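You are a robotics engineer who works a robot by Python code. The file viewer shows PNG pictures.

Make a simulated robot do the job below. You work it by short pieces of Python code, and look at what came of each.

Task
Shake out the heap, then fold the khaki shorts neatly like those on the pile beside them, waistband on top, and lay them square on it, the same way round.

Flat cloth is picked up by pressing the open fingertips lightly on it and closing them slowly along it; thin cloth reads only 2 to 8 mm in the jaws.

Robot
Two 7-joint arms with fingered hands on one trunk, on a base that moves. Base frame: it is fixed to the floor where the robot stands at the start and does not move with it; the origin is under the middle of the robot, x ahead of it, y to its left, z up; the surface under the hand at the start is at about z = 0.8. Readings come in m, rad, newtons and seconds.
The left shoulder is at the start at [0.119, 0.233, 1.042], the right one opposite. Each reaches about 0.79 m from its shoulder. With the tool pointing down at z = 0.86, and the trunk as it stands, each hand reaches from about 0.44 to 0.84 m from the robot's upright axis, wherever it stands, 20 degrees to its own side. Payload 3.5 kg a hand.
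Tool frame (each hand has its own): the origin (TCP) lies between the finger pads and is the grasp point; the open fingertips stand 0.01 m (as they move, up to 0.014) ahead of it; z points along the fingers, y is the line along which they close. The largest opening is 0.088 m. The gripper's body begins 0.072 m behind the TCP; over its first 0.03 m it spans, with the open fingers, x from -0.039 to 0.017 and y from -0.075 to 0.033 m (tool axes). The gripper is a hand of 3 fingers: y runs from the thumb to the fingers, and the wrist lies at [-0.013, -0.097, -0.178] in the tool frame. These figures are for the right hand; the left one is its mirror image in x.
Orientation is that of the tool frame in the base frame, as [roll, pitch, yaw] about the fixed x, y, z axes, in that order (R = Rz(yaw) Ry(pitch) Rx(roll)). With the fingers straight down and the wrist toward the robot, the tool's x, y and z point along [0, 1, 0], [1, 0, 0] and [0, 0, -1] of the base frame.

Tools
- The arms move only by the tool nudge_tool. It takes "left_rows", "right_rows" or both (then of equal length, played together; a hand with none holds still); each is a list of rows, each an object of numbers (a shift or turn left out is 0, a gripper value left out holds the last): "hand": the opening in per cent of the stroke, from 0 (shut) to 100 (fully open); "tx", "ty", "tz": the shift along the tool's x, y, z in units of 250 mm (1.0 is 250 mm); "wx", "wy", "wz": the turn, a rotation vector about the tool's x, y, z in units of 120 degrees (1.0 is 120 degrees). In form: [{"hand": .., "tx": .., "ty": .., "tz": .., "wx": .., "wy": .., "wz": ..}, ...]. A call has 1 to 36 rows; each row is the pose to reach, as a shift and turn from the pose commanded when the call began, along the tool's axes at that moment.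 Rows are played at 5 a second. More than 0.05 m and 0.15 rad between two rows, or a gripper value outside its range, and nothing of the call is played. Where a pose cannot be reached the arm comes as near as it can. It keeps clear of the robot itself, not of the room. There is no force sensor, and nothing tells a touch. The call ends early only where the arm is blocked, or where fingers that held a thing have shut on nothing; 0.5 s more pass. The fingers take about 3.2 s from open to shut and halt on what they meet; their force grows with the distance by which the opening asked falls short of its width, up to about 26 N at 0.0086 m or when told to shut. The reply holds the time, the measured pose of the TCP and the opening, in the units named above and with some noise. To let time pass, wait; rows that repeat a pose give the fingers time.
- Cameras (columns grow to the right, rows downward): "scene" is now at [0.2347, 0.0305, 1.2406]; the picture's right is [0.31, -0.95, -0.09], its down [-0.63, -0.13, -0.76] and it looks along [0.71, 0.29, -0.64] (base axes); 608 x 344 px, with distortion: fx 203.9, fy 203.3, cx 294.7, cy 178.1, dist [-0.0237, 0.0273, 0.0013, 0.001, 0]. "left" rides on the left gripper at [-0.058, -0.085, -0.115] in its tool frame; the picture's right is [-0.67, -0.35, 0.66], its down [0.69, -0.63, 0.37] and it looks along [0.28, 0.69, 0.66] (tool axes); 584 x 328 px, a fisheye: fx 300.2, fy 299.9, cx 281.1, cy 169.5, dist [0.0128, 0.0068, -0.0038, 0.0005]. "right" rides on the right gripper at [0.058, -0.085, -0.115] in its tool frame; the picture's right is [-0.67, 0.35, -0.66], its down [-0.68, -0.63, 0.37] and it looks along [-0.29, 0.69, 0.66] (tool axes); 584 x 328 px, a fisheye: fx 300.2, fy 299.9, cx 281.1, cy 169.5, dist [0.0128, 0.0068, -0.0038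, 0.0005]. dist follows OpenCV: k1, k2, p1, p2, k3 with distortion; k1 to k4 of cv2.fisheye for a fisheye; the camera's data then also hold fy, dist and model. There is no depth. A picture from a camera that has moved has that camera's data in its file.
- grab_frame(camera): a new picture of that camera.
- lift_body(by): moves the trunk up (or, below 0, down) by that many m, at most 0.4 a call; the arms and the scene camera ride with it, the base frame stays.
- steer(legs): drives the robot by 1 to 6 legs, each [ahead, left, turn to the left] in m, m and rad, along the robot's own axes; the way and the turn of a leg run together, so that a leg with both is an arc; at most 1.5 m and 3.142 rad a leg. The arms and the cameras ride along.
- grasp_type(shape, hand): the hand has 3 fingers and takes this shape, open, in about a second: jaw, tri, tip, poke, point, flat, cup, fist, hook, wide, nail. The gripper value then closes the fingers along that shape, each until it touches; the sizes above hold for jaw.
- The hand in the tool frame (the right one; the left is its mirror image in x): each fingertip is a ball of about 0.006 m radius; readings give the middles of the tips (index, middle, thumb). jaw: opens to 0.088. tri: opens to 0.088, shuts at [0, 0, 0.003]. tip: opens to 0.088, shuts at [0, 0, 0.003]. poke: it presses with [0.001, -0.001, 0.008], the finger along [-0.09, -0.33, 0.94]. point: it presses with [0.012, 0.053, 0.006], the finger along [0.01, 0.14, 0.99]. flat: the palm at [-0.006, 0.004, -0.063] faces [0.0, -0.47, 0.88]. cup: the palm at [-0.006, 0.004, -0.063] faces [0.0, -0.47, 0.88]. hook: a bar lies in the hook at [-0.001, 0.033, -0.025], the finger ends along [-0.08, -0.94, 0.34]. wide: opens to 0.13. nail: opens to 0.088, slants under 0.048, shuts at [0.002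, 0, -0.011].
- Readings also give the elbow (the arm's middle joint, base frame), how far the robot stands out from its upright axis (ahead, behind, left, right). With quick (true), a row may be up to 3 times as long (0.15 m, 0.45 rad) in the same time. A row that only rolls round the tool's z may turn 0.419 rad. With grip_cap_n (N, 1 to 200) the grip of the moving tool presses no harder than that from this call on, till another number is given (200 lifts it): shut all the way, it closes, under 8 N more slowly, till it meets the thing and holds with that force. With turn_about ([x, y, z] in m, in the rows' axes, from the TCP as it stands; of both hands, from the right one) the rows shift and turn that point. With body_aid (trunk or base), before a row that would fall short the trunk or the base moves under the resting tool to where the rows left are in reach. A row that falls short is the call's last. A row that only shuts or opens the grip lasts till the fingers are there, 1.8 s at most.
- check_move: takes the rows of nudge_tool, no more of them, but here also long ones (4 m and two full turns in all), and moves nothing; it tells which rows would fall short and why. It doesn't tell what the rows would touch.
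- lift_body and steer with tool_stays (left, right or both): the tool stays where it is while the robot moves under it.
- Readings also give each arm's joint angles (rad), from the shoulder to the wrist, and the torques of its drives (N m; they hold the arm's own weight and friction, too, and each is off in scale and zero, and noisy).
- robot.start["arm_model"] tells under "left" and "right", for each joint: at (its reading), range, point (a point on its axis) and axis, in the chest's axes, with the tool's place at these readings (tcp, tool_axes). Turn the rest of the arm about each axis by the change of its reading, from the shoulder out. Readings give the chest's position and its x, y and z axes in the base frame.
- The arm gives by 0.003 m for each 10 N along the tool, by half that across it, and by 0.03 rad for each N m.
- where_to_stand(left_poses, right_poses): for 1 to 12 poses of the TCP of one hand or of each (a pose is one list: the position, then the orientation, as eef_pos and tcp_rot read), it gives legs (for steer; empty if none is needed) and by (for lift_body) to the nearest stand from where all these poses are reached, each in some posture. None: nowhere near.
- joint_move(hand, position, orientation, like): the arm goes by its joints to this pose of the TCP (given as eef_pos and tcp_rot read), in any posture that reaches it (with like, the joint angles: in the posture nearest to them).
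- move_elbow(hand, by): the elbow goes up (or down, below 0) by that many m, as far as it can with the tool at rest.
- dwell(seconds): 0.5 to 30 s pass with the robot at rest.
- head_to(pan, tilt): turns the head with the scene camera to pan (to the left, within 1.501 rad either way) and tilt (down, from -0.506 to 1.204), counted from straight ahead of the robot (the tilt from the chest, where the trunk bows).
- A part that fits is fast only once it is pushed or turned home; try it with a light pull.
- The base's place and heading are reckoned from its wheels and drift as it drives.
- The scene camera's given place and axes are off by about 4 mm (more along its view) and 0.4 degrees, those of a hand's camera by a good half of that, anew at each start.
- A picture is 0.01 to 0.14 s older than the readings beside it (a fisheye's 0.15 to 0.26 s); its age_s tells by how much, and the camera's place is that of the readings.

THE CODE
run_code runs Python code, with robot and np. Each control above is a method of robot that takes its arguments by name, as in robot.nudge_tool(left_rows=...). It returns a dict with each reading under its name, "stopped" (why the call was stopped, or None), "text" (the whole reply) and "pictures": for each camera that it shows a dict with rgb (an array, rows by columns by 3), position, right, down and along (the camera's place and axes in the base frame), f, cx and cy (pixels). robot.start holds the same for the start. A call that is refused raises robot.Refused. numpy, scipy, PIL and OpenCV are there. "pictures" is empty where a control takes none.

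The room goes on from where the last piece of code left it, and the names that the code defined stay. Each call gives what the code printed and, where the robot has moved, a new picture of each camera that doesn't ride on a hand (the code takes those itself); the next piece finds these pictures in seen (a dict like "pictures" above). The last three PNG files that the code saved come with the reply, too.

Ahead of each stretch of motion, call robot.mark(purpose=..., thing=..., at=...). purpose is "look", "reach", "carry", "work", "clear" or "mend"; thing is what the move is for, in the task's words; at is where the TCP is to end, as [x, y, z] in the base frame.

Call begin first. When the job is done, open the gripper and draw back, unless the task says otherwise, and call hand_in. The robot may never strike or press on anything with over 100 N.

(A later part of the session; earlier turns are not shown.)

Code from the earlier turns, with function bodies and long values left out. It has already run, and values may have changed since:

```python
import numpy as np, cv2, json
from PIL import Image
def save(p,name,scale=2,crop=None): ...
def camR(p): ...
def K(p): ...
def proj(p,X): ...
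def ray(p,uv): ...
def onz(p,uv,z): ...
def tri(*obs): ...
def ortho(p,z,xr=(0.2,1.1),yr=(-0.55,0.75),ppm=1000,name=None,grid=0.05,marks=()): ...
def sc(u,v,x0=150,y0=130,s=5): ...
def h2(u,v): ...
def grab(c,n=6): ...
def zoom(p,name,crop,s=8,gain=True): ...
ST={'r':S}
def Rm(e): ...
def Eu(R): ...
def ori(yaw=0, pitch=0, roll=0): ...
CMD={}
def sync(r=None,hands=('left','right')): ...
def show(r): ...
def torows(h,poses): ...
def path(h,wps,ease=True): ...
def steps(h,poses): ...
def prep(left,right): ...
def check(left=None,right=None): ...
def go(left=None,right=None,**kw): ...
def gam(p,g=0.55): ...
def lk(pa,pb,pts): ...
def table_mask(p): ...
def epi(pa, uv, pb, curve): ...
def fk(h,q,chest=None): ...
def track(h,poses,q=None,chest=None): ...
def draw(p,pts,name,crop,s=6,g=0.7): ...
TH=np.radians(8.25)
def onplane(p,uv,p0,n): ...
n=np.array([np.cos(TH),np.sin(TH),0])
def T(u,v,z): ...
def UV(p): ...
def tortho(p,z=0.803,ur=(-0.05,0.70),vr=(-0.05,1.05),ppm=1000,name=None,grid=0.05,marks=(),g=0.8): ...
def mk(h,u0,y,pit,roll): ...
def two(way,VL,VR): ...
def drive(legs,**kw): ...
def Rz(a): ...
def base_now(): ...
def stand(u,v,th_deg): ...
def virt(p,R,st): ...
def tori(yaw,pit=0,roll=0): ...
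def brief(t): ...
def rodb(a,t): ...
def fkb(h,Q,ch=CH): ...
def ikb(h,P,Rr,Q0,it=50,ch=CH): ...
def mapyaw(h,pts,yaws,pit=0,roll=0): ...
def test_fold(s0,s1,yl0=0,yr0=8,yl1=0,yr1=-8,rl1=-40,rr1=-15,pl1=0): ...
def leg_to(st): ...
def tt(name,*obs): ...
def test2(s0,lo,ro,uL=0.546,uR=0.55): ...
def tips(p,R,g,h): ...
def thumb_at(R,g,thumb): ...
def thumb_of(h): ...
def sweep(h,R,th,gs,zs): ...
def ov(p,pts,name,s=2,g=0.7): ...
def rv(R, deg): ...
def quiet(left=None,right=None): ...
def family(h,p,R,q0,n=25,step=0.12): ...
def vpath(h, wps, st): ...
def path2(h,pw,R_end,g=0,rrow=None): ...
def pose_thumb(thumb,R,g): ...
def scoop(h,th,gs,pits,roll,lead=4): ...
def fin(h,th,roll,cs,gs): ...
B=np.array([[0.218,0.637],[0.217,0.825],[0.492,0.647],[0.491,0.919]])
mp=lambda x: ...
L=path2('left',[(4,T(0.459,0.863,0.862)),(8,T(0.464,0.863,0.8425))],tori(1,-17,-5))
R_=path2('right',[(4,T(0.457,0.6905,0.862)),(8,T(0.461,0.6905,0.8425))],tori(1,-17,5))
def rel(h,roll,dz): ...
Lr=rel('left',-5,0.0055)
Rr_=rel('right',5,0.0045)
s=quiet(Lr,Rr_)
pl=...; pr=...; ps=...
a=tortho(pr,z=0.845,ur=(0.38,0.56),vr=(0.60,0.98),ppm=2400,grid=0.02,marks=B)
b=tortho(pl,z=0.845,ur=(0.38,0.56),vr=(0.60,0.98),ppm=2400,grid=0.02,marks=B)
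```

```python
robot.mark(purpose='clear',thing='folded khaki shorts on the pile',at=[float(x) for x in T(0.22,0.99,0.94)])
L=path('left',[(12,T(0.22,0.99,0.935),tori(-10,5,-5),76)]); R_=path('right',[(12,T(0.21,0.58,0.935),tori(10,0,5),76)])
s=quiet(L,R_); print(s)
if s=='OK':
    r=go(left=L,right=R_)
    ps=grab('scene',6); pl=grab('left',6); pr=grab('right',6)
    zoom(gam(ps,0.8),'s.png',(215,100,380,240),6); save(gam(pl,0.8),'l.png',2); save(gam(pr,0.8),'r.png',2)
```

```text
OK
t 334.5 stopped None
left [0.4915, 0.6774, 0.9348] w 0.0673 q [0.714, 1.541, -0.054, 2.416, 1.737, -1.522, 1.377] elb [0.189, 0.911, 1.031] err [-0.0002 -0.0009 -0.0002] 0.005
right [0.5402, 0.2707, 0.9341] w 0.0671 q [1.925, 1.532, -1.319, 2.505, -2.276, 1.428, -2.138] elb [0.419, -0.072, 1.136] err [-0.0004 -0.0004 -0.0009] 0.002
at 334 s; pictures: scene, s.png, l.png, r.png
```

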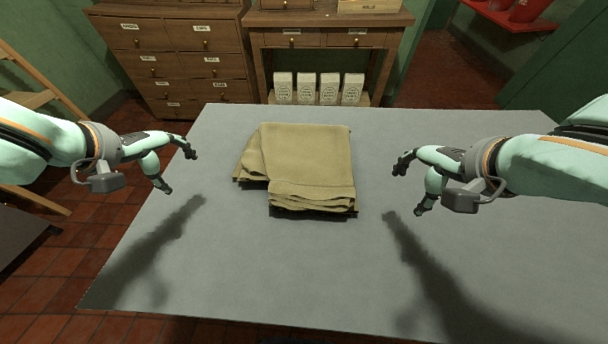

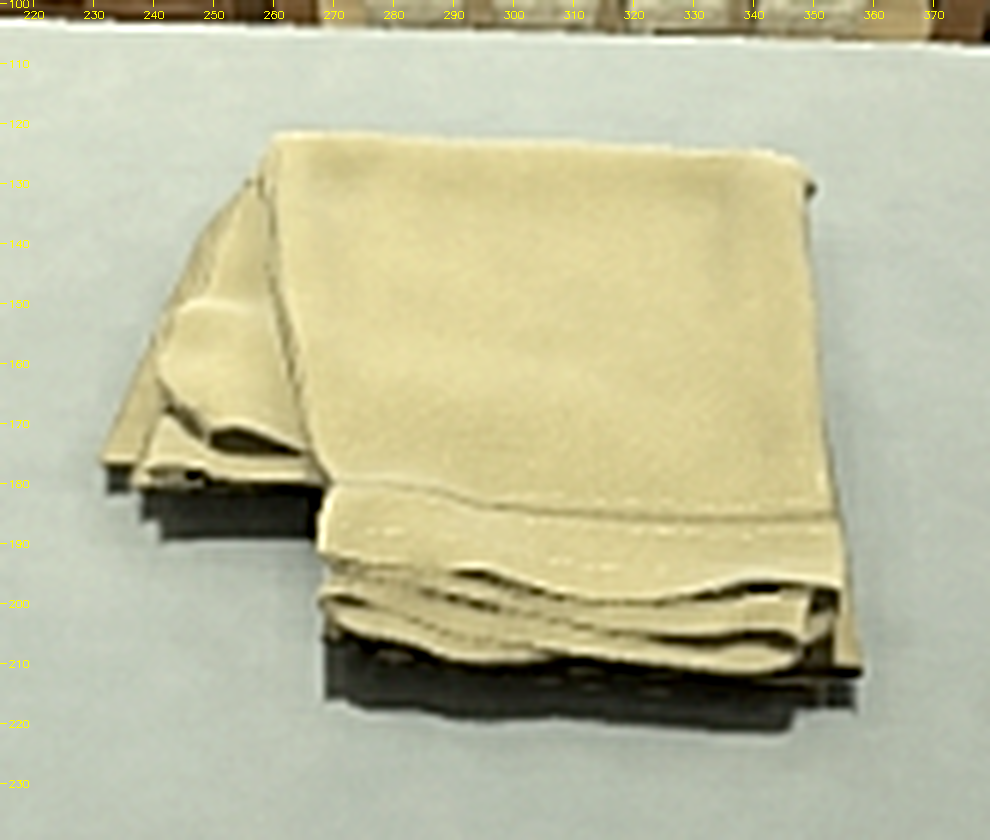

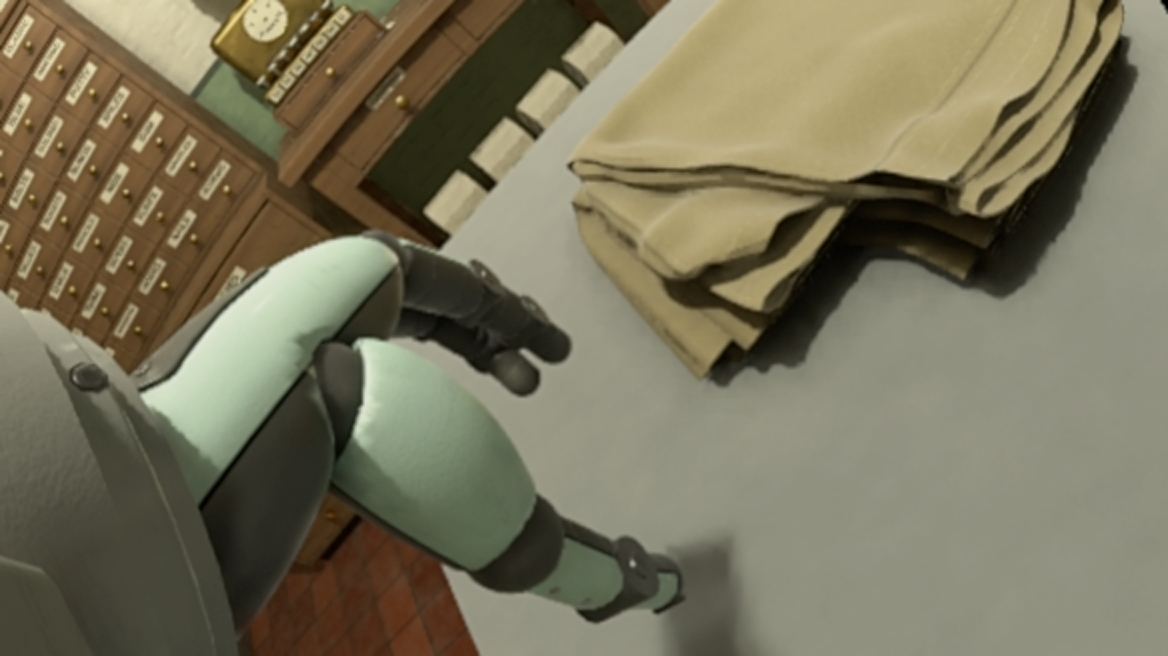

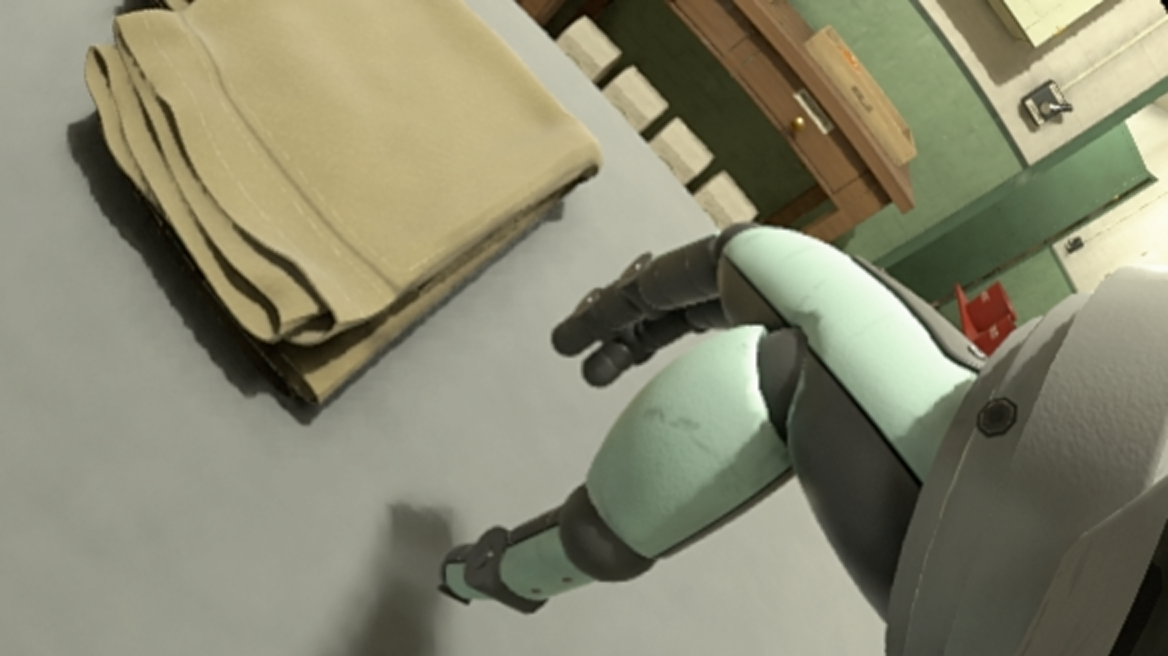

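```python
zoom(gam(pl,0.6),'z1.png',(275,60,445,200),6)
zoom(gam(pr,0.6),'z2.png',(110,50,310,220),5)
tt('top waist L',(ps,(268,192)),(pl,h2(958,181)),(pr,h2(115,14)))
tt('top band R',(ps,(354,185.5)),(pr,h2(398,291)))
tt('pile NR',(ps,(357.7,211)),(pr,h2(318,400)))
tt('pile hem corner',(ps,(231.5,176.5)),(pl,h2(703,378)))
tt('lower leg hem corner',(ps,(237,179)),(pl,h2(765,312)))
tt('dogear tip',(ps,(240.5,160.5)),(pl,h2(662,270)))
tt('fold R',(ps,(350,130)),(pr,h2(600,160)))
tt('fold L',(ps,(259.5,122.5)),(pl,h2(572,162)))
```

```text
top waist L [0.232 0.833] 0.8632 [1.9, 1.1, 5.5]
top band R [0.267 0.648] 0.8561 [1.3, 3.6]
pile NR [0.226 0.636] 0.8173 [1.4, 3.6]
pile hem corner [0.312 0.954] 0.8016 [1.1, 2.9]
lower leg hem corner [0.273 0.917] 0.8468 [1.6, 4.4]
dogear tip [0.336 0.927] 0.8466 [2.7, 6.9]
fold R [0.441 0.645] 0.8691 [1.0, 2.1]
fold L [0.472 0.902] 0.8568 [0.5, 1.1]
at 334 s; pictures: z1.png, z2.png
```

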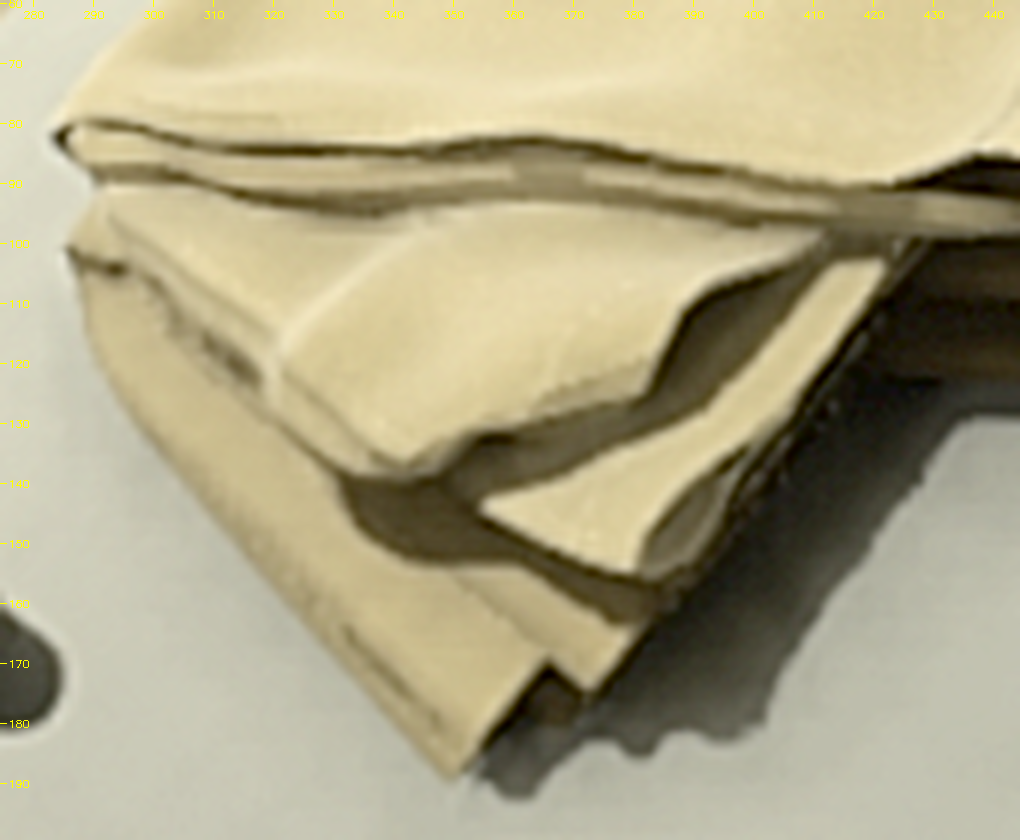

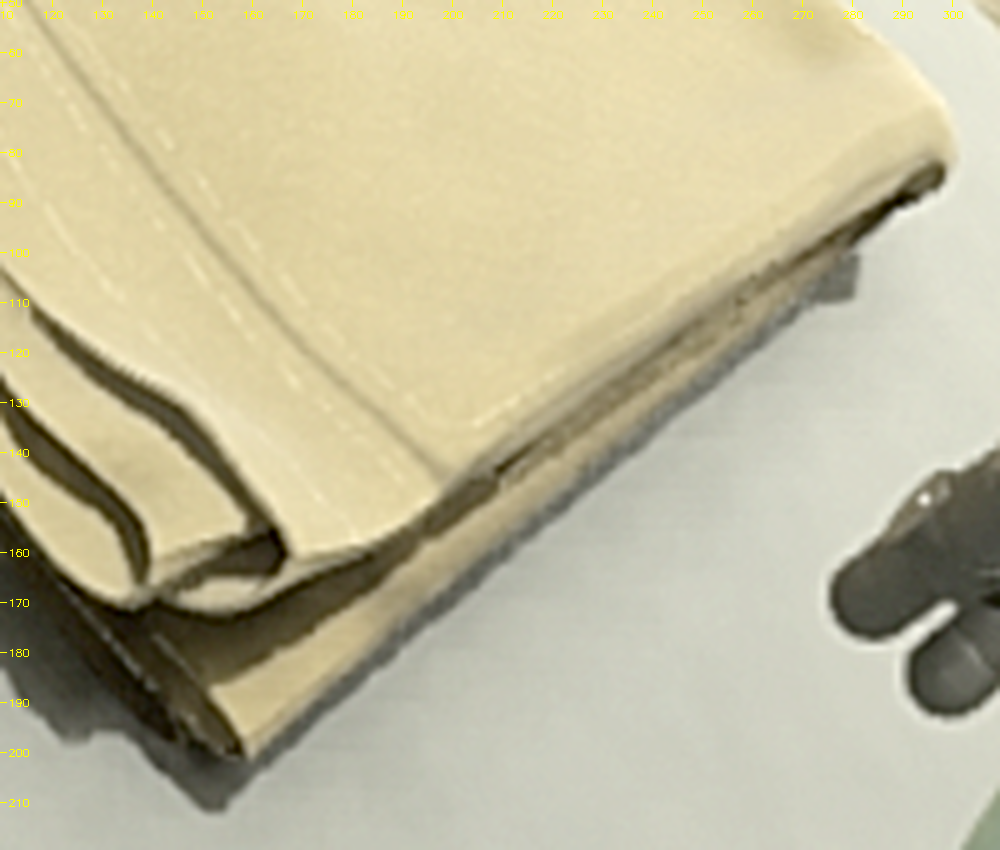

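```python
pl=grab('left',16); ps=grab('scene',16)
zoom(gam(pl,0.45),'z1.png',(310,85,430,170),9)
zoom(gam(ps,0.5),'z2.png',(228,140,280,190),18)
a=tortho(pl,z=0.85,ur=(0.24,0.42),vr=(0.80,0.98),ppm=3000,grid=0.02,g=0.5); b=tortho(ps,z=0.85,ur=(0.24,0.42),vr=(0.80,0.98),ppm=3000,grid=0.02,g=0.5)
Image.fromarray(np.hstack([a,b])).save('o1.png')
print(UV(pl['position']),pl['position'][2])
```

```text
[0.11719436 0.95880578] 1.0464
at 334 s; pictures: z1.png, z2.png, o1.png
```

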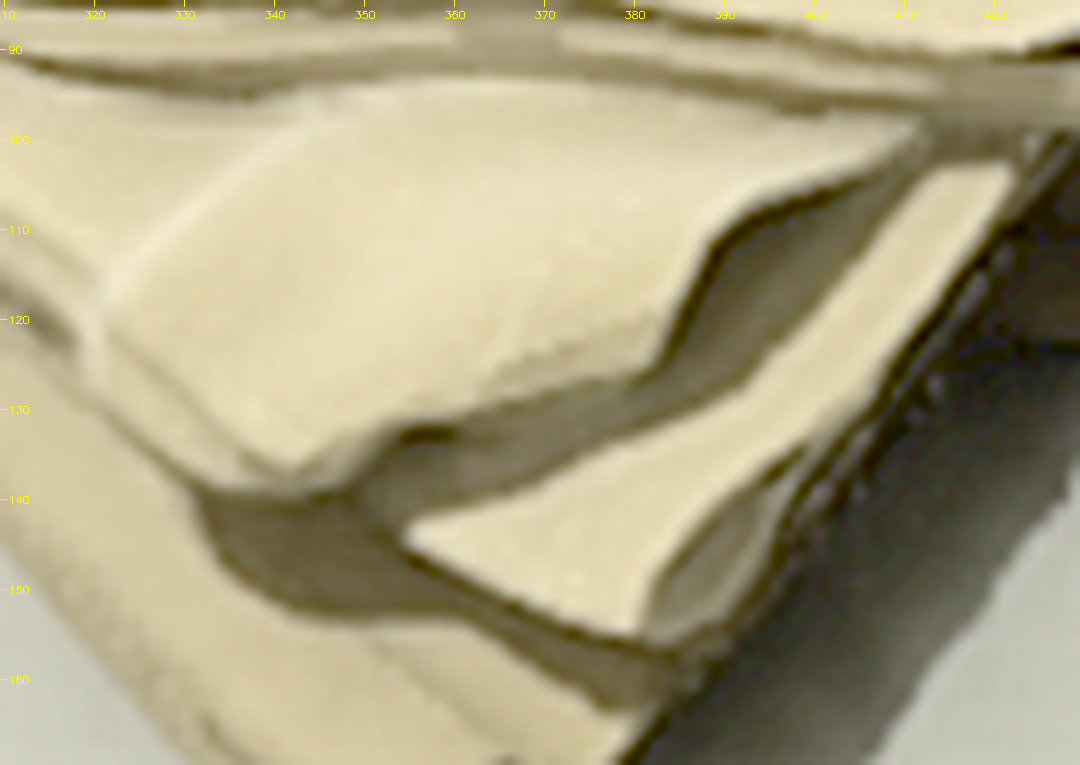

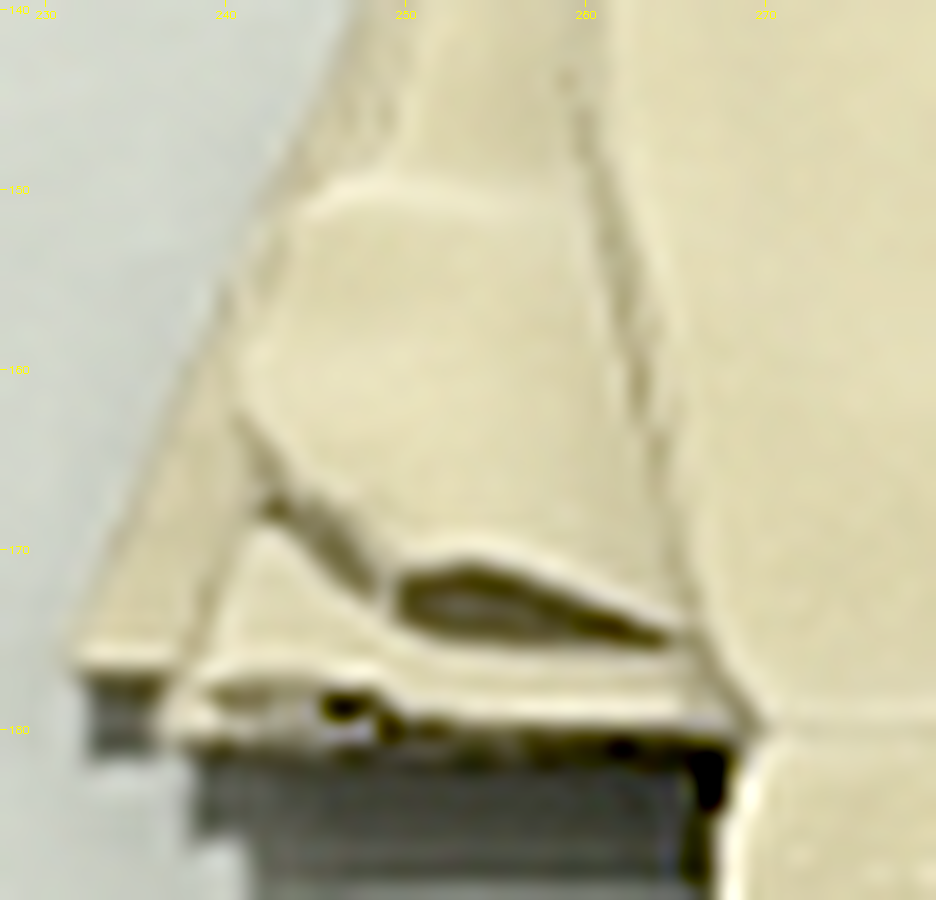

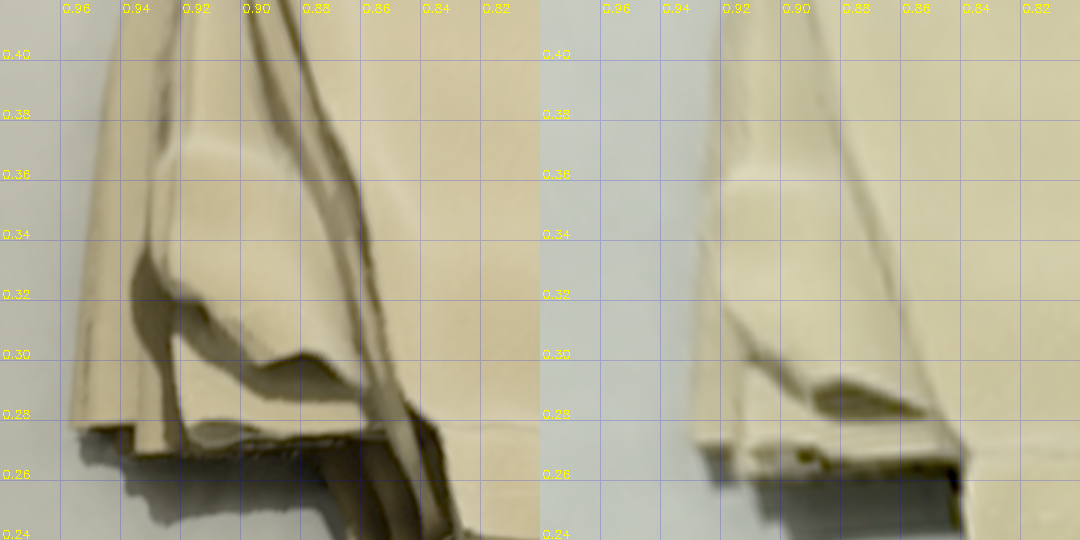

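```python
for yaw,pt in ((-45,40),(-45,55),(-30,40),(-30,55),(-20,35),(-60,50)):
    R=tori(yaw,pt,0); f=Rz(TH+np.radians(yaw))@np.array([1,0,0])
    th=T(0.315,0.908,0.846)
    a=thumb_at(R,40,th-0.05*f+[0,0,0.02]); b=thumb_at(R,40,th+0.015*f)
    print(yaw,pt,quiet([(a,R,40),(b,R,40)],None))
```

```text
-45 40 OK
-45 55 OK
-30 40 OK
-30 55 OK
-20 35 OK
-60 50 OK
at 334 s; pictures: scene
```

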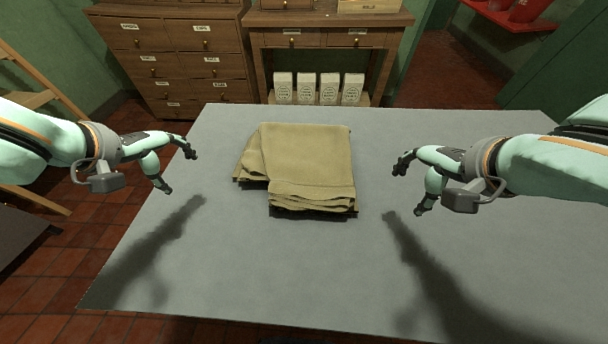

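```python
R=tori(-35,52,0); f=Rz(TH+np.radians(-35))@np.array([1,0,0])
th=T(0.312,0.910,0.846)
a=thumb_at(R,45,th-0.05*f+[0,0,0.012])
robot.mark(purpose='mend',thing='turned-in hem corner of the khaki shorts',at=[float(x) for x in a])
L=path('left',[(10,a,R,45)]); print(steps('left',L))
s=quiet(L,None); print(s)
if s=='OK':
    r=go(left=L)
    pl=grab('left',10); ps=grab('scene',4)
    save(gam(pl,0.7),'l.png',2); print(proj(pl,np.array([th])))
    c=proj(pl,np.array([th]))[0].astype(int); zoom(gam(pl,0.5),'z1.png',(c[0]-70,c[1]-80,c[0]+90,c[1]+60),7)
```

```text
(np.float64(0.0115), 0.101)
OK
t 336.9 stopped None
left [0.5633, 0.6285, 0.8789] w 0.039 q [0.265, 0.897, -0.063, 2.279, 0.935, -0.435, 0.234] elb [0.138, 0.845, 0.831] err [ 0.0002  0.0005 -0.0001] 0.004
right [0.5407, 0.271, 0.935] w 0.0671 q [1.929, 1.532, -1.318, 2.501, -2.271, 1.431, -2.143] elb [0.419, -0.071, 1.1349] err [ 0.0001 -0.0001  0.    ] 0.002
[[345.29768452 246.42172723]]
at 337 s; pictures: scene, l.png, z1.png
```

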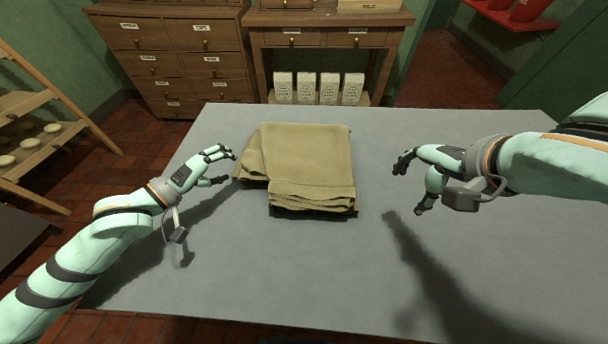

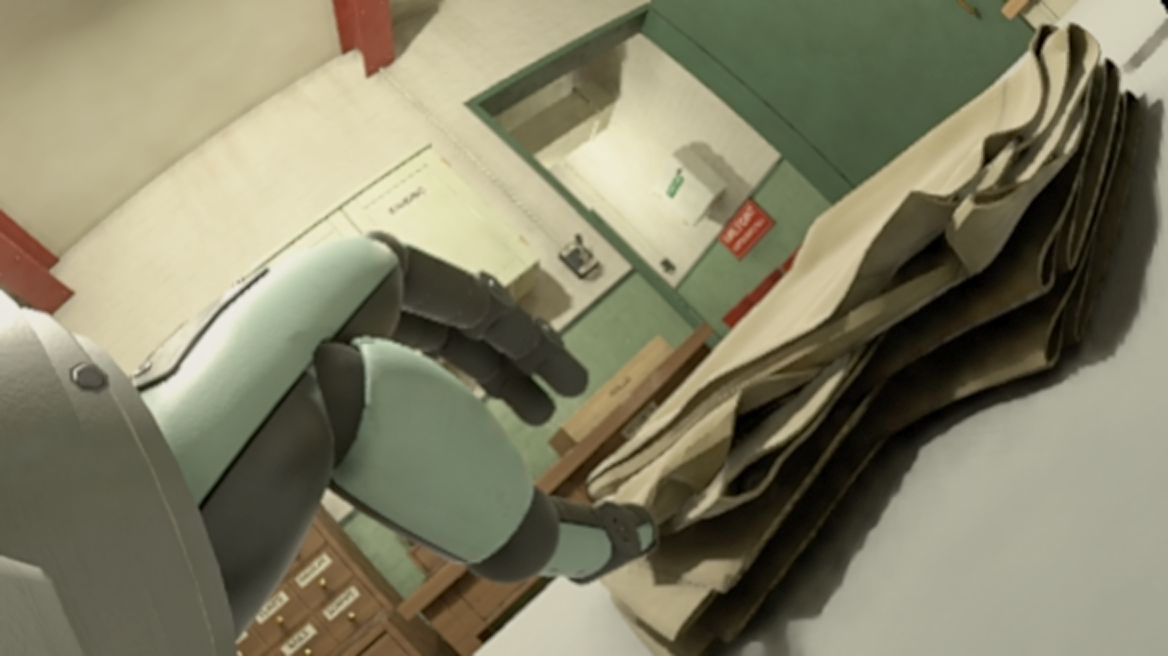

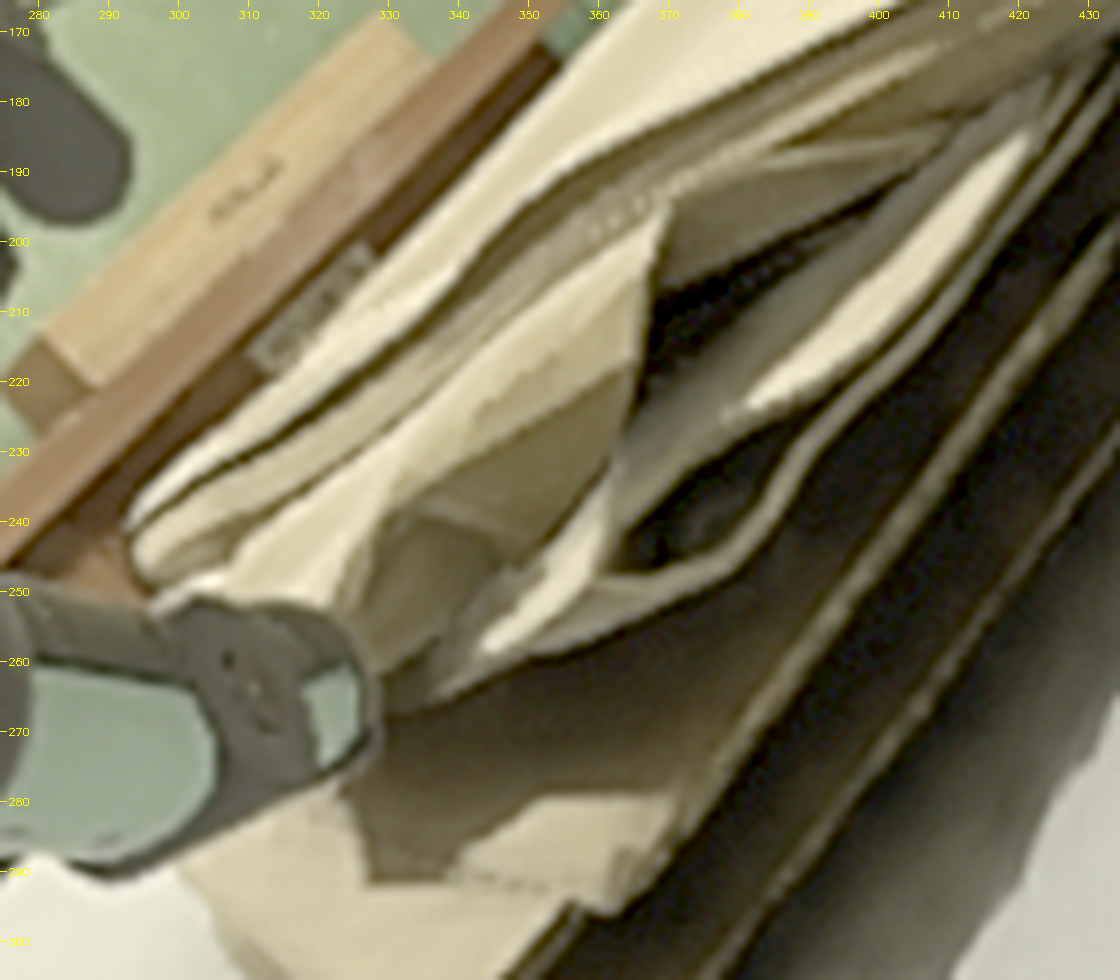

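```python
def vview(p,target,f=2500,w=1100,h=700,name=None,g=0.5):
    c=np.array(p['position']); a=target-c; a/=np.linalg.norm(a); rt=np.cross(a,[0,0,1]); rt/=np.linalg.norm(rt); dn=np.cross(a,rt)
    X,Y=np.meshgrid(np.arange(w)-w/2,np.arange(h)-h/2); P=c+(a*f+X.ravel()[:,None]*rt+Y.ravel()[:,None]*dn)/f
    uv=proj(p,P).astype(np.float32); im=cv2.remap(np.ascontiguousarray(gam(p,g)['rgb']),uv[:,0].reshape(X.shape),uv[:,1].reshape(X.shape),cv2.INTER_LANCZOS4)
    if name: Image.fromarray(im).save(name)
    return im
vview(pl,T(0.30,0.885,0.848),f=1700,name='v1.png')
vview(pl,T(0.27,0.82,0.84),f=800,name='v2.png')
P,Rt,pts,ax=fk('left',ST['r']['left_joint angles'])
for q in pts: print(UV(q).round(3),round(q[2],3))
PL_low=pl
```

```text
[-0.145  0.908] 1.025
[-0.141  0.975] 1.024
[-0.139  1.045] 0.967
[-0.106  1.205] 0.831
[-0.019  1.168] 0.847
[0.124 1.055] 0.915
[0.169 1.024] 0.914
at 337 s; pictures: v1.png, v2.png
```

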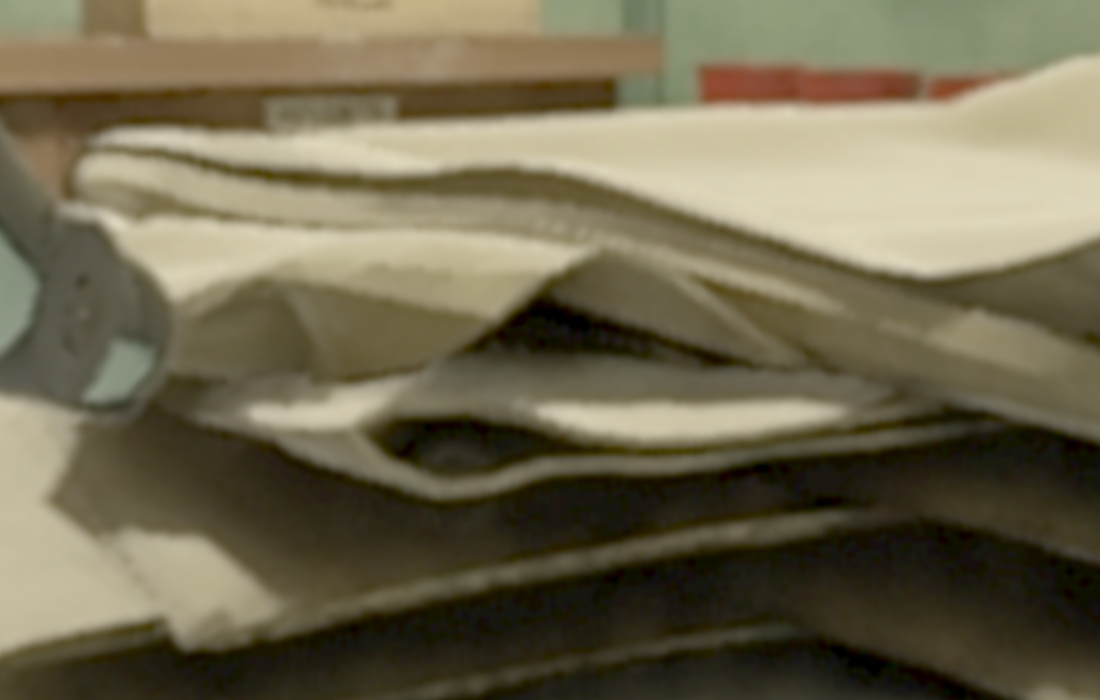

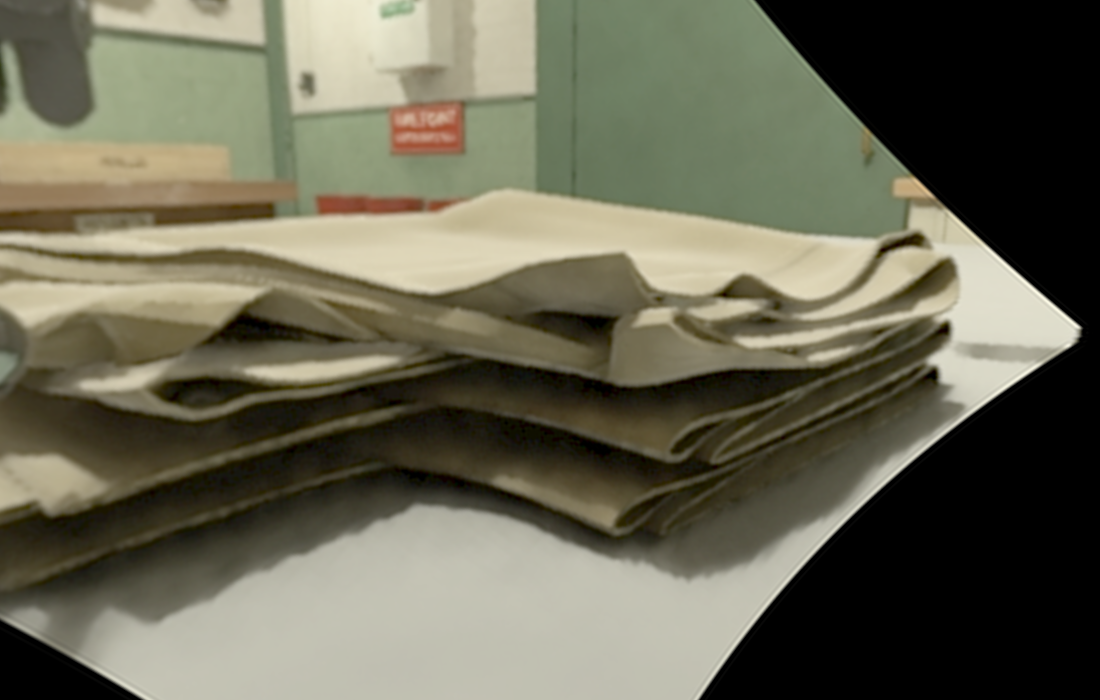

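```python
ps=grab('scene',10)
tt('arch apex',(pl,(369,194.5)),(ps,(253.6,170.3)))
tt('flap hem end',(pl,(364,222)),(ps,(249.3,172.5)))
tt('lower leg corner',(pl,(360,248)),(ps,(238,178)))
tt('lower hem top',(pl,(385,224)),(ps,(248,178)))
tt('arch right foot',(pl,(408,186)),(ps,(264.5,174.8)))
def rayz(p,uv,u):
    c=np.array(p['position']); d=ray(p,np.array(uv,float)); d=np.array(d).reshape(-1)[-3:]; t=(u-UV(c)[0])/(d@n); X=c+t*d; return UV(X).round(3),round(X[2],4)
for nm,uv,u in [('apex',(369,194.5),0.293),('dark top',(368,208),0.30),('floor',(380,214),0.30),('floor hem',(395,214),0.278),('flap low',(361,235),0.305),('flap tip?',(350,247),0.32)]:
    print(nm,rayz(pl,uv,u))
r=ST['r']; P=np.array(r['left_eef_pos']); Rr=Rm(r['left_tcp_rot']); tp=P+Rr@np.array(r['left_fingertips'][2]); print('thumb',UV(tp),tp[2],proj(pl,np.array([tp])),proj(ps,np.array([tp])))
zoom(gam(ps,0.6),'z2.png',(200,135,280,200),12)
```

```text
arch apex [0.291 0.881] 0.8584 [6.4, 1.6]
flap hem end [0.292 0.894] 0.8487 [8.0, 2.0]
lower leg corner [0.273 0.916] 0.8465 [4.3, 0.9]
lower hem top [0.278 0.894] 0.8432 [5.1, 1.2]
arch right foot [0.291 0.856] 0.8434 [5.4, 1.5]
apex (array([0.293, 0.883]), np.float64(0.8605))
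dark top (array([0.3  , 0.886]), np.float64(0.8543))
floor (array([0.3  , 0.883]), np.float64(0.8461))
floor hem (array([0.278, 0.887]), np.float64(0.8444))
flap low (array([0.305, 0.9  ]), np.float64(0.8451))
flap tip? (array([0.32 , 0.905]), np.float64(0.8418))
thumb [0.27278997 0.9380359 ] 0.856704278014514 [[319.27162585 265.46304952]] [[226.8843052  174.04144636]]
at 337 s; pictures: z2.png
```

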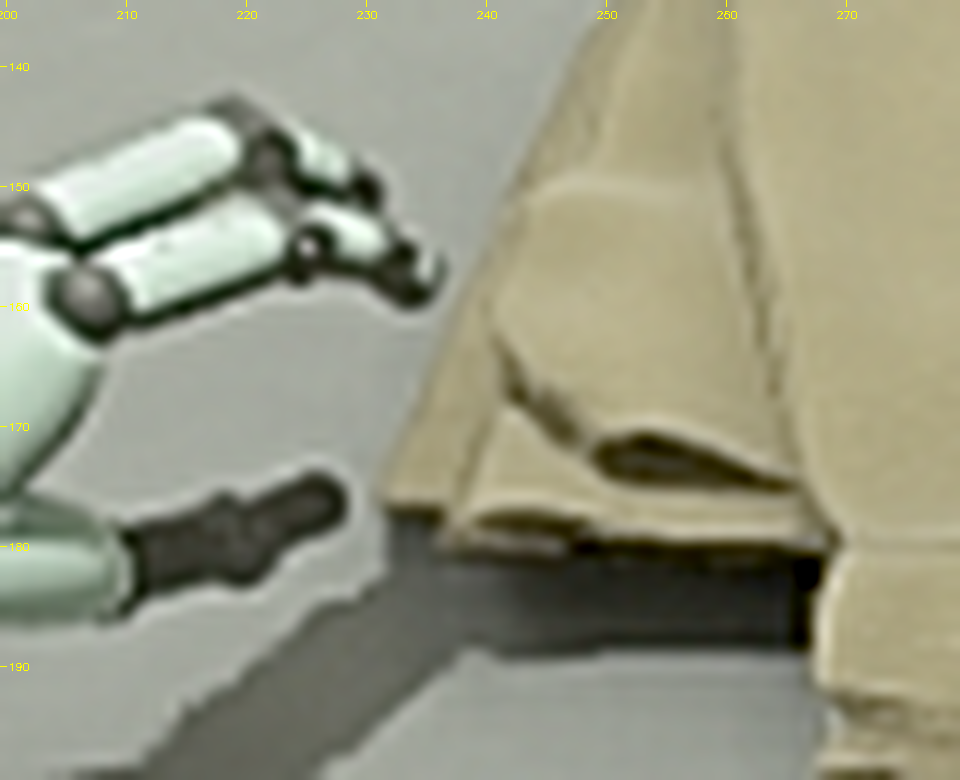

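```python
tt('arch apex',(pl,(369,194.5)),(ps,(254.5,168.3)))
tt('lower hem top',(pl,(385,224)),(ps,(248.9,176)))
r=robot.move_elbow(hand='left',by=0.07); ST['r']=r; show(r); print(r['left_elbow'])
R1=tori(-18,50,0); f1=Rz(TH+np.radians(-18))@np.array([1,0,0])
thA=T(0.312,0.878,0.8525)
pre=thA-0.042*f1+[0,0,0.002]
L=path('left',[(3,thumb_at(tori(-28,51,0),45,T(0.264,0.918,0.859)),tori(-28,51,0),45),(7,thumb_at(R1,45,pre),R1,45)])
s=quiet(L+[(thumb_at(R1,45,thA),R1,45)],None); print(s)
if s=='OK':
    r=go(left=L)
    pl=grab('left',8); ps=grab('scene',6)
    vview(pl,T(0.30,0.885,0.85),f=1400,name='v1.png'); zoom(gam(ps,0.6),'z2.png',(210,135,290,200),12)
    P,Rt,pts,ax=fk('left',ST['r']['left_joint angles'])
    for q in pts[3:]: print(UV(q).round(3),round(q[2],3))
```

```text
arch apex [0.296 0.879] 0.8583 [4.4, 1.2]
lower hem top [0.283 0.892] 0.8426 [2.8, 0.7]
t 338.0 stopped None
left [0.563, 0.6281, 0.8789] w 0.0393 q [0.318, 1.168, -0.243, 2.281, 0.169, -0.271, 1.066] elb [0.148, 0.886, 0.897] err [-0.0001  0.0001 -0.0001] 0.006
right [0.5407, 0.271, 0.9349] w 0.0671 q [1.927, 1.531, -1.319, 2.501, -2.272, 1.429, -2.142] elb [0.419, -0.071, 1.136] err [ 0.0001 -0.0001 -0.0001] 0.002
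[0.148, 0.886, 0.897]
OK
t 339.9 stopped stopped in row 7 (left hand): the arm was blocked; the commanded pose is now the measured one
left [0.5679, 0.59, 0.8767] w 0.0393 q [0.421, 0.853, -0.37, 2.424, 0.113, -0.908, 1.159] elb [0.181, 0.832, 0.821] err [-0.0051  0.0049  0.0018] 0.037
right [0.54, 0.271, 0.9351] w 0.0671 q [1.923, 1.529, -1.321, 2.498, -2.274, 1.428, -2.142] elb [0.419, -0.071, 1.136] err [-0.0006 -0.0001  0.0001] 0.002
!! [] time_s: 339.9
left_eef_pos: [0.5679, 0.59, 0.8767]
left_tcp_rot: [2.262, -0.002, 1.364]
left_gripper_width: 0.0393
left_shape: jaw
left_fingertips: [[-0.0045, 0.0257, 0.0032], [0.0084, 0.0264, 0.0028], [-0.0001, -0.0257, 0.0032]]
left_joint angles: [0.421, 0.853, -0.37, 2.424, 0.113, -0.908, 1.159]
left_joint torques: [6.94, 1.8, 3.12, 2.85, -0.3, 0.24, -0.01]
left_elbow: [0.181, 0.832, 0.821]
right_eef_pos: [0.54, 0.271, 0.9351]
right_tcp_rot: [3.14, -0.087, 1.889]
right_gripper_width: 0.0671
right_shape: jaw
right_fingertips: [[0.0049, 0.0397, 0.0022], [-0.0093, 0.0395, 0.0033], [0.0, -0.0398, 0.0027]]
right_joint angles: [1.923, 1.529, -1.321, 2.498, -2.274, 1.428, -2.142]
right_joint tor
[-0.067  1.186] 0.822
[1.000e-03 1.122e+00] 0.841
[0.097 0.971] 0.918
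[0.149 0.952] 0.915
at 340 s; pictures: scene, v1.png, z2.png
```

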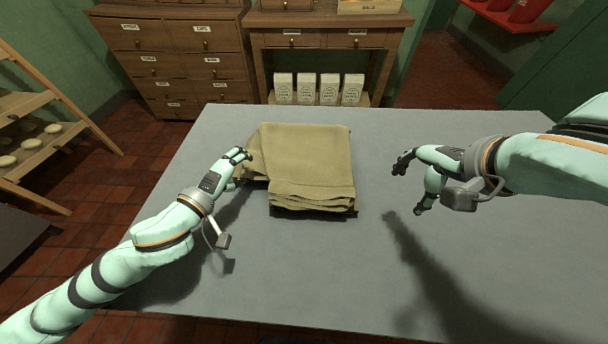

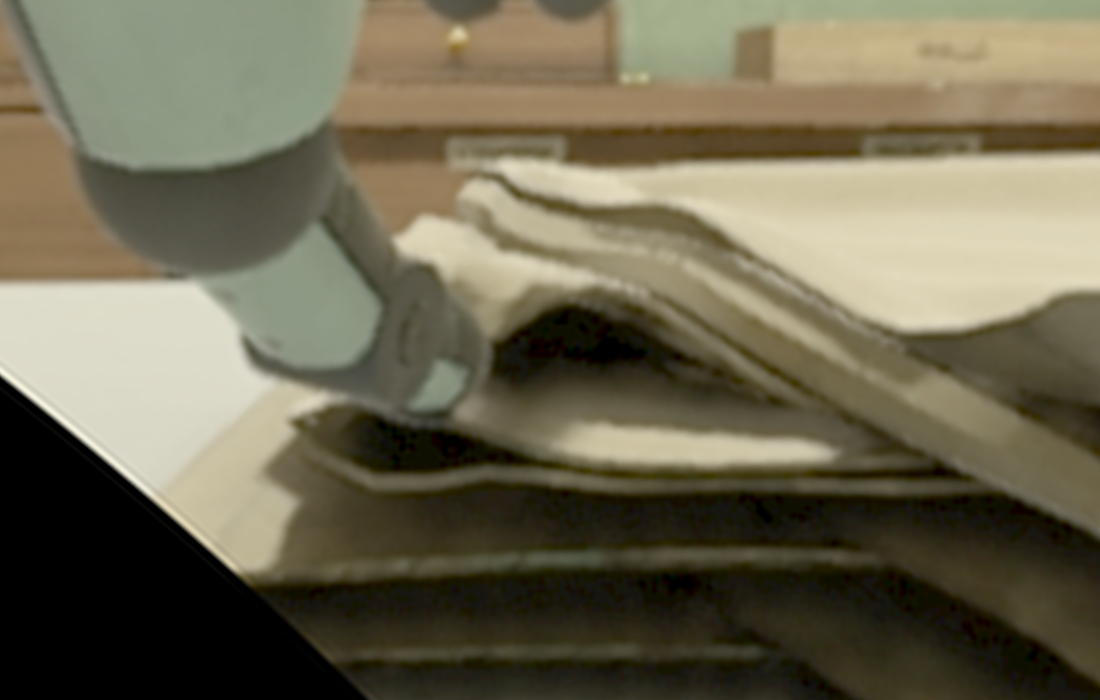

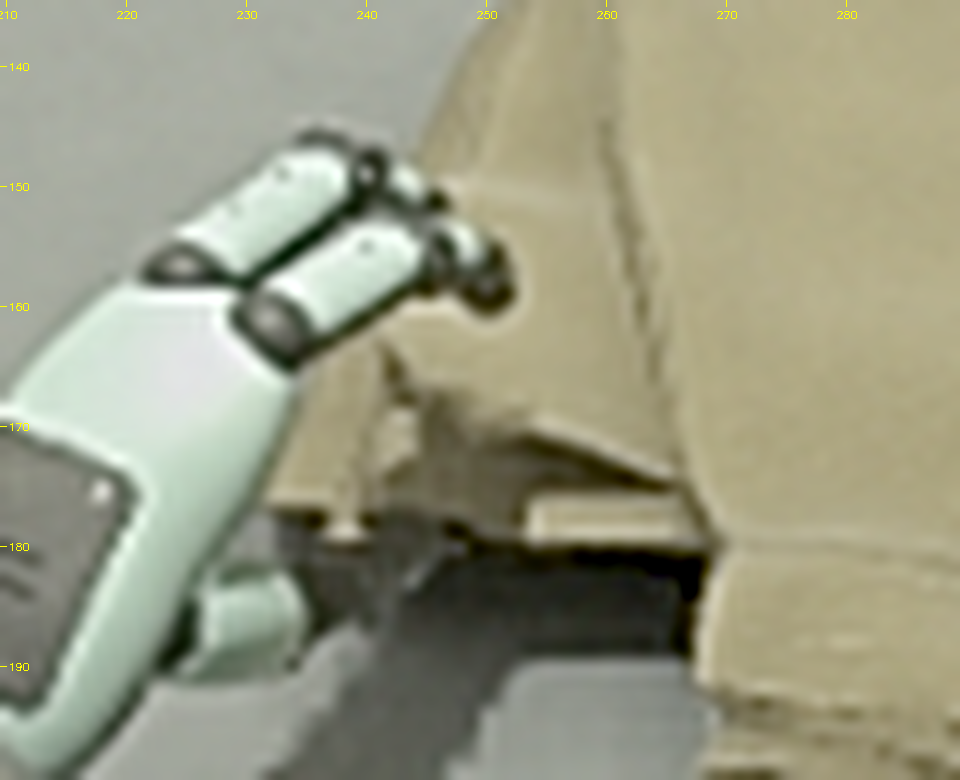

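```python
r=robot.lift_body(by=0.13,tool_stays='left'); ST['r']=r; sync(r); show(r); print(r['stopped'],r['left_elbow'],r['left_joint torques'],r['chest position'])
P,Rt,pts,ax=fk('left',r['left_joint angles'])
for q in pts[1:]: print(UV(q).round(3),round(q[2],3))
tp=np.array(r['left_eef_pos'])+Rm(r['left_tcp_rot'])@np.array(r['left_fingertips'][2]); print('thumb',UV(tp),tp[2])
pl=grab('left',6); ps=grab('scene',6)
vview(pl,T(0.30,0.885,0.85),f=1400,name='v1.png'); save(gam(ps,0.8),'s.png',2)
```

```text
t 342.6 stopped None
left [0.5686, 0.5897, 0.8761] w 0.0393 q [0.183, 0.557, -0.466, 1.892, -0.429, -0.328, 1.114] elb [0.11, 0.755, 0.913] err [0. 0. 0.] 0.0
right [0.5415, 0.2702, 1.0642] w 0.0671 q [1.539, 1.361, -1.19, 2.304, -2.354, 1.428, -2.265] elb [0.392, -0.067, 1.25] err [0. 0. 0.] 0.0
None [0.11, 0.755, 0.913] [6.99, 3.79, 3.06, 5.07, -0.03, 0.16, 0.04] [0.0819, 0.3594, 1.1767]
[-0.196  0.974] 1.173
[-0.19   1.021] 1.097
[-0.148  1.12 ] 0.913
[-0.062  1.08 ] 0.897
[0.098 0.971] 0.917
[0.15  0.952] 0.914
thumb [0.270281   0.89597109] 0.854286672808207
at 343 s; pictures: scene, v1.png, s.png
```

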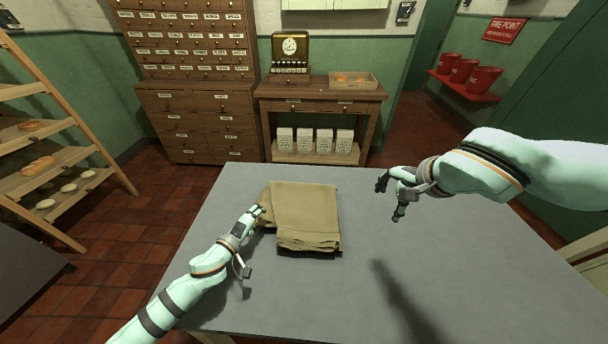

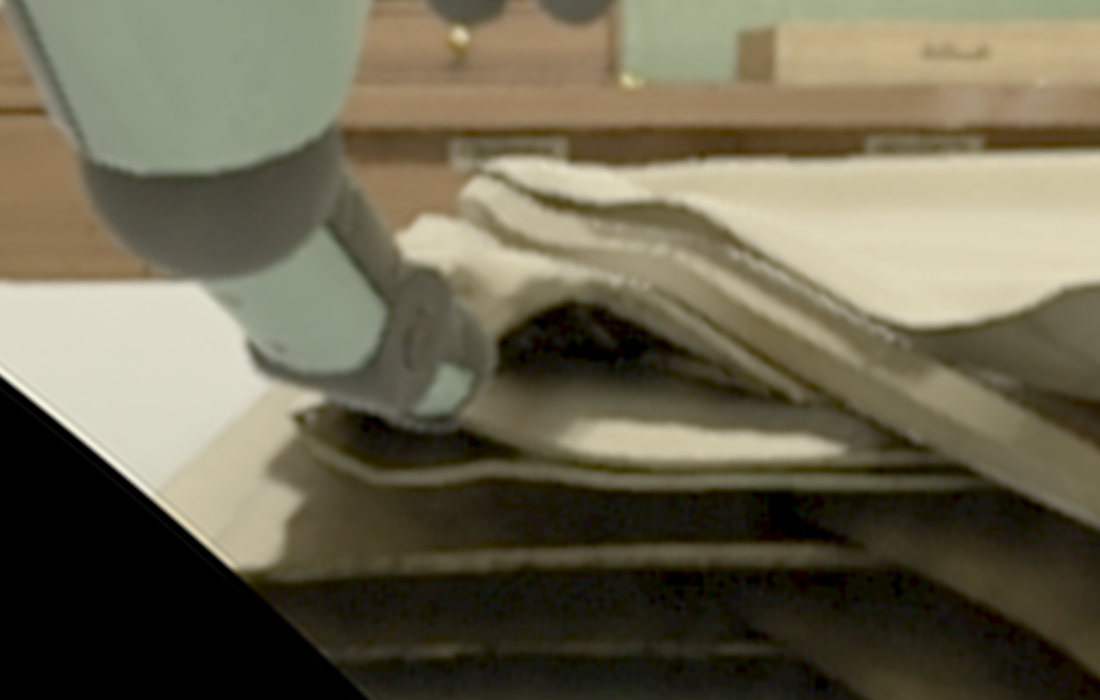

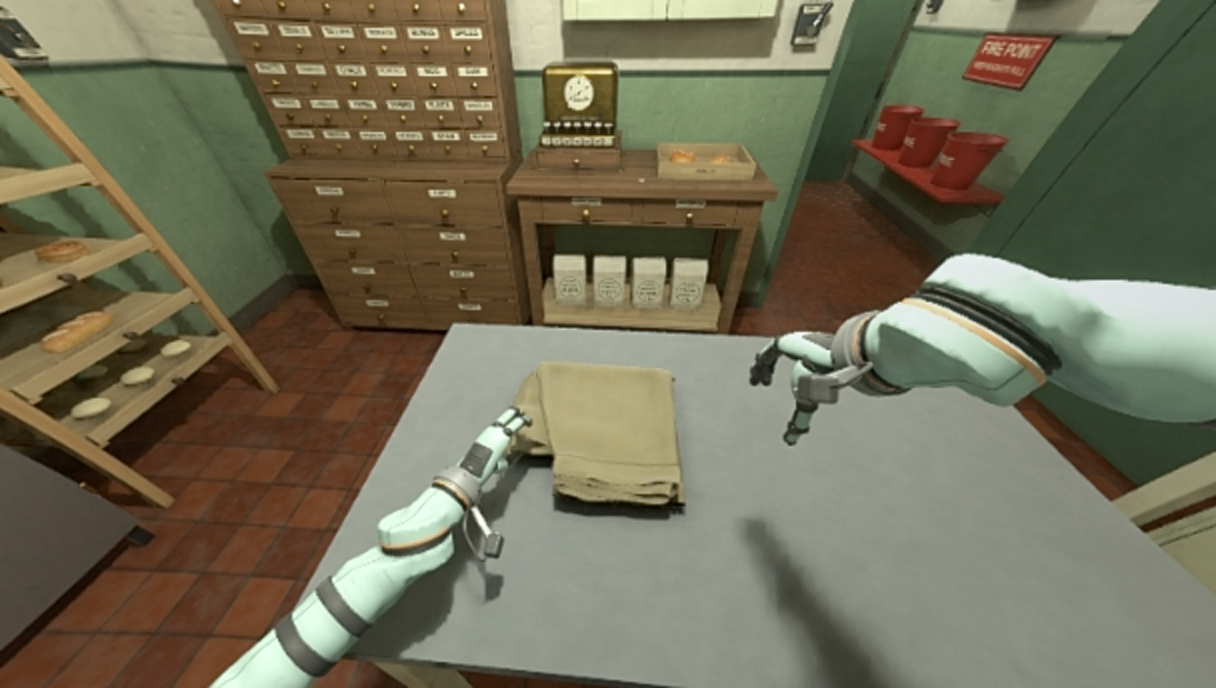

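```python
R1=CMD['left'][1]
def tp_(u,v,z,R=None,g=45): 
    R=R1 if R is None else R
    return thumb_at(R,g,T(u,v,z))
p0=thumb_of('left'); print(UV(p0),p0[2])
L=path('left',[(3,tp_(0.279,0.884,0.854),R1,45),(8,tp_(0.313,0.876,0.853),R1,45)])
s=quiet(L,None); print(s)
if s=='OK':
    r=go(left=L)
    pl=grab('left',6); ps=grab('scene',6)
    vview(pl,T(0.30,0.885,0.85),f=1200,name='v1.png'); zoom(gam(ps,0.6),'z2.png',(235,180,315,245),12)
```

```text
[0.26863687 0.8966811 ] 0.855577102797274
OK
t 345.1 stopped None
left [0.6157, 0.5763, 0.8736] w 0.0395 q [0.321, 0.483, -0.485, 1.73, -0.422, -0.311, 1.093] elb [0.155, 0.738, 0.912] err [0.0002 0.0007 0.0001] 0.002
right [0.5414, 0.2702, 1.0649] w 0.0671 q [1.541, 1.361, -1.189, 2.306, -2.353, 1.429, -2.264] elb [0.392, -0.067, 1.25] err [-0.0001  0.      0.0007] 0.0
at 345 s; pictures: scene, v1.png, z2.png
```

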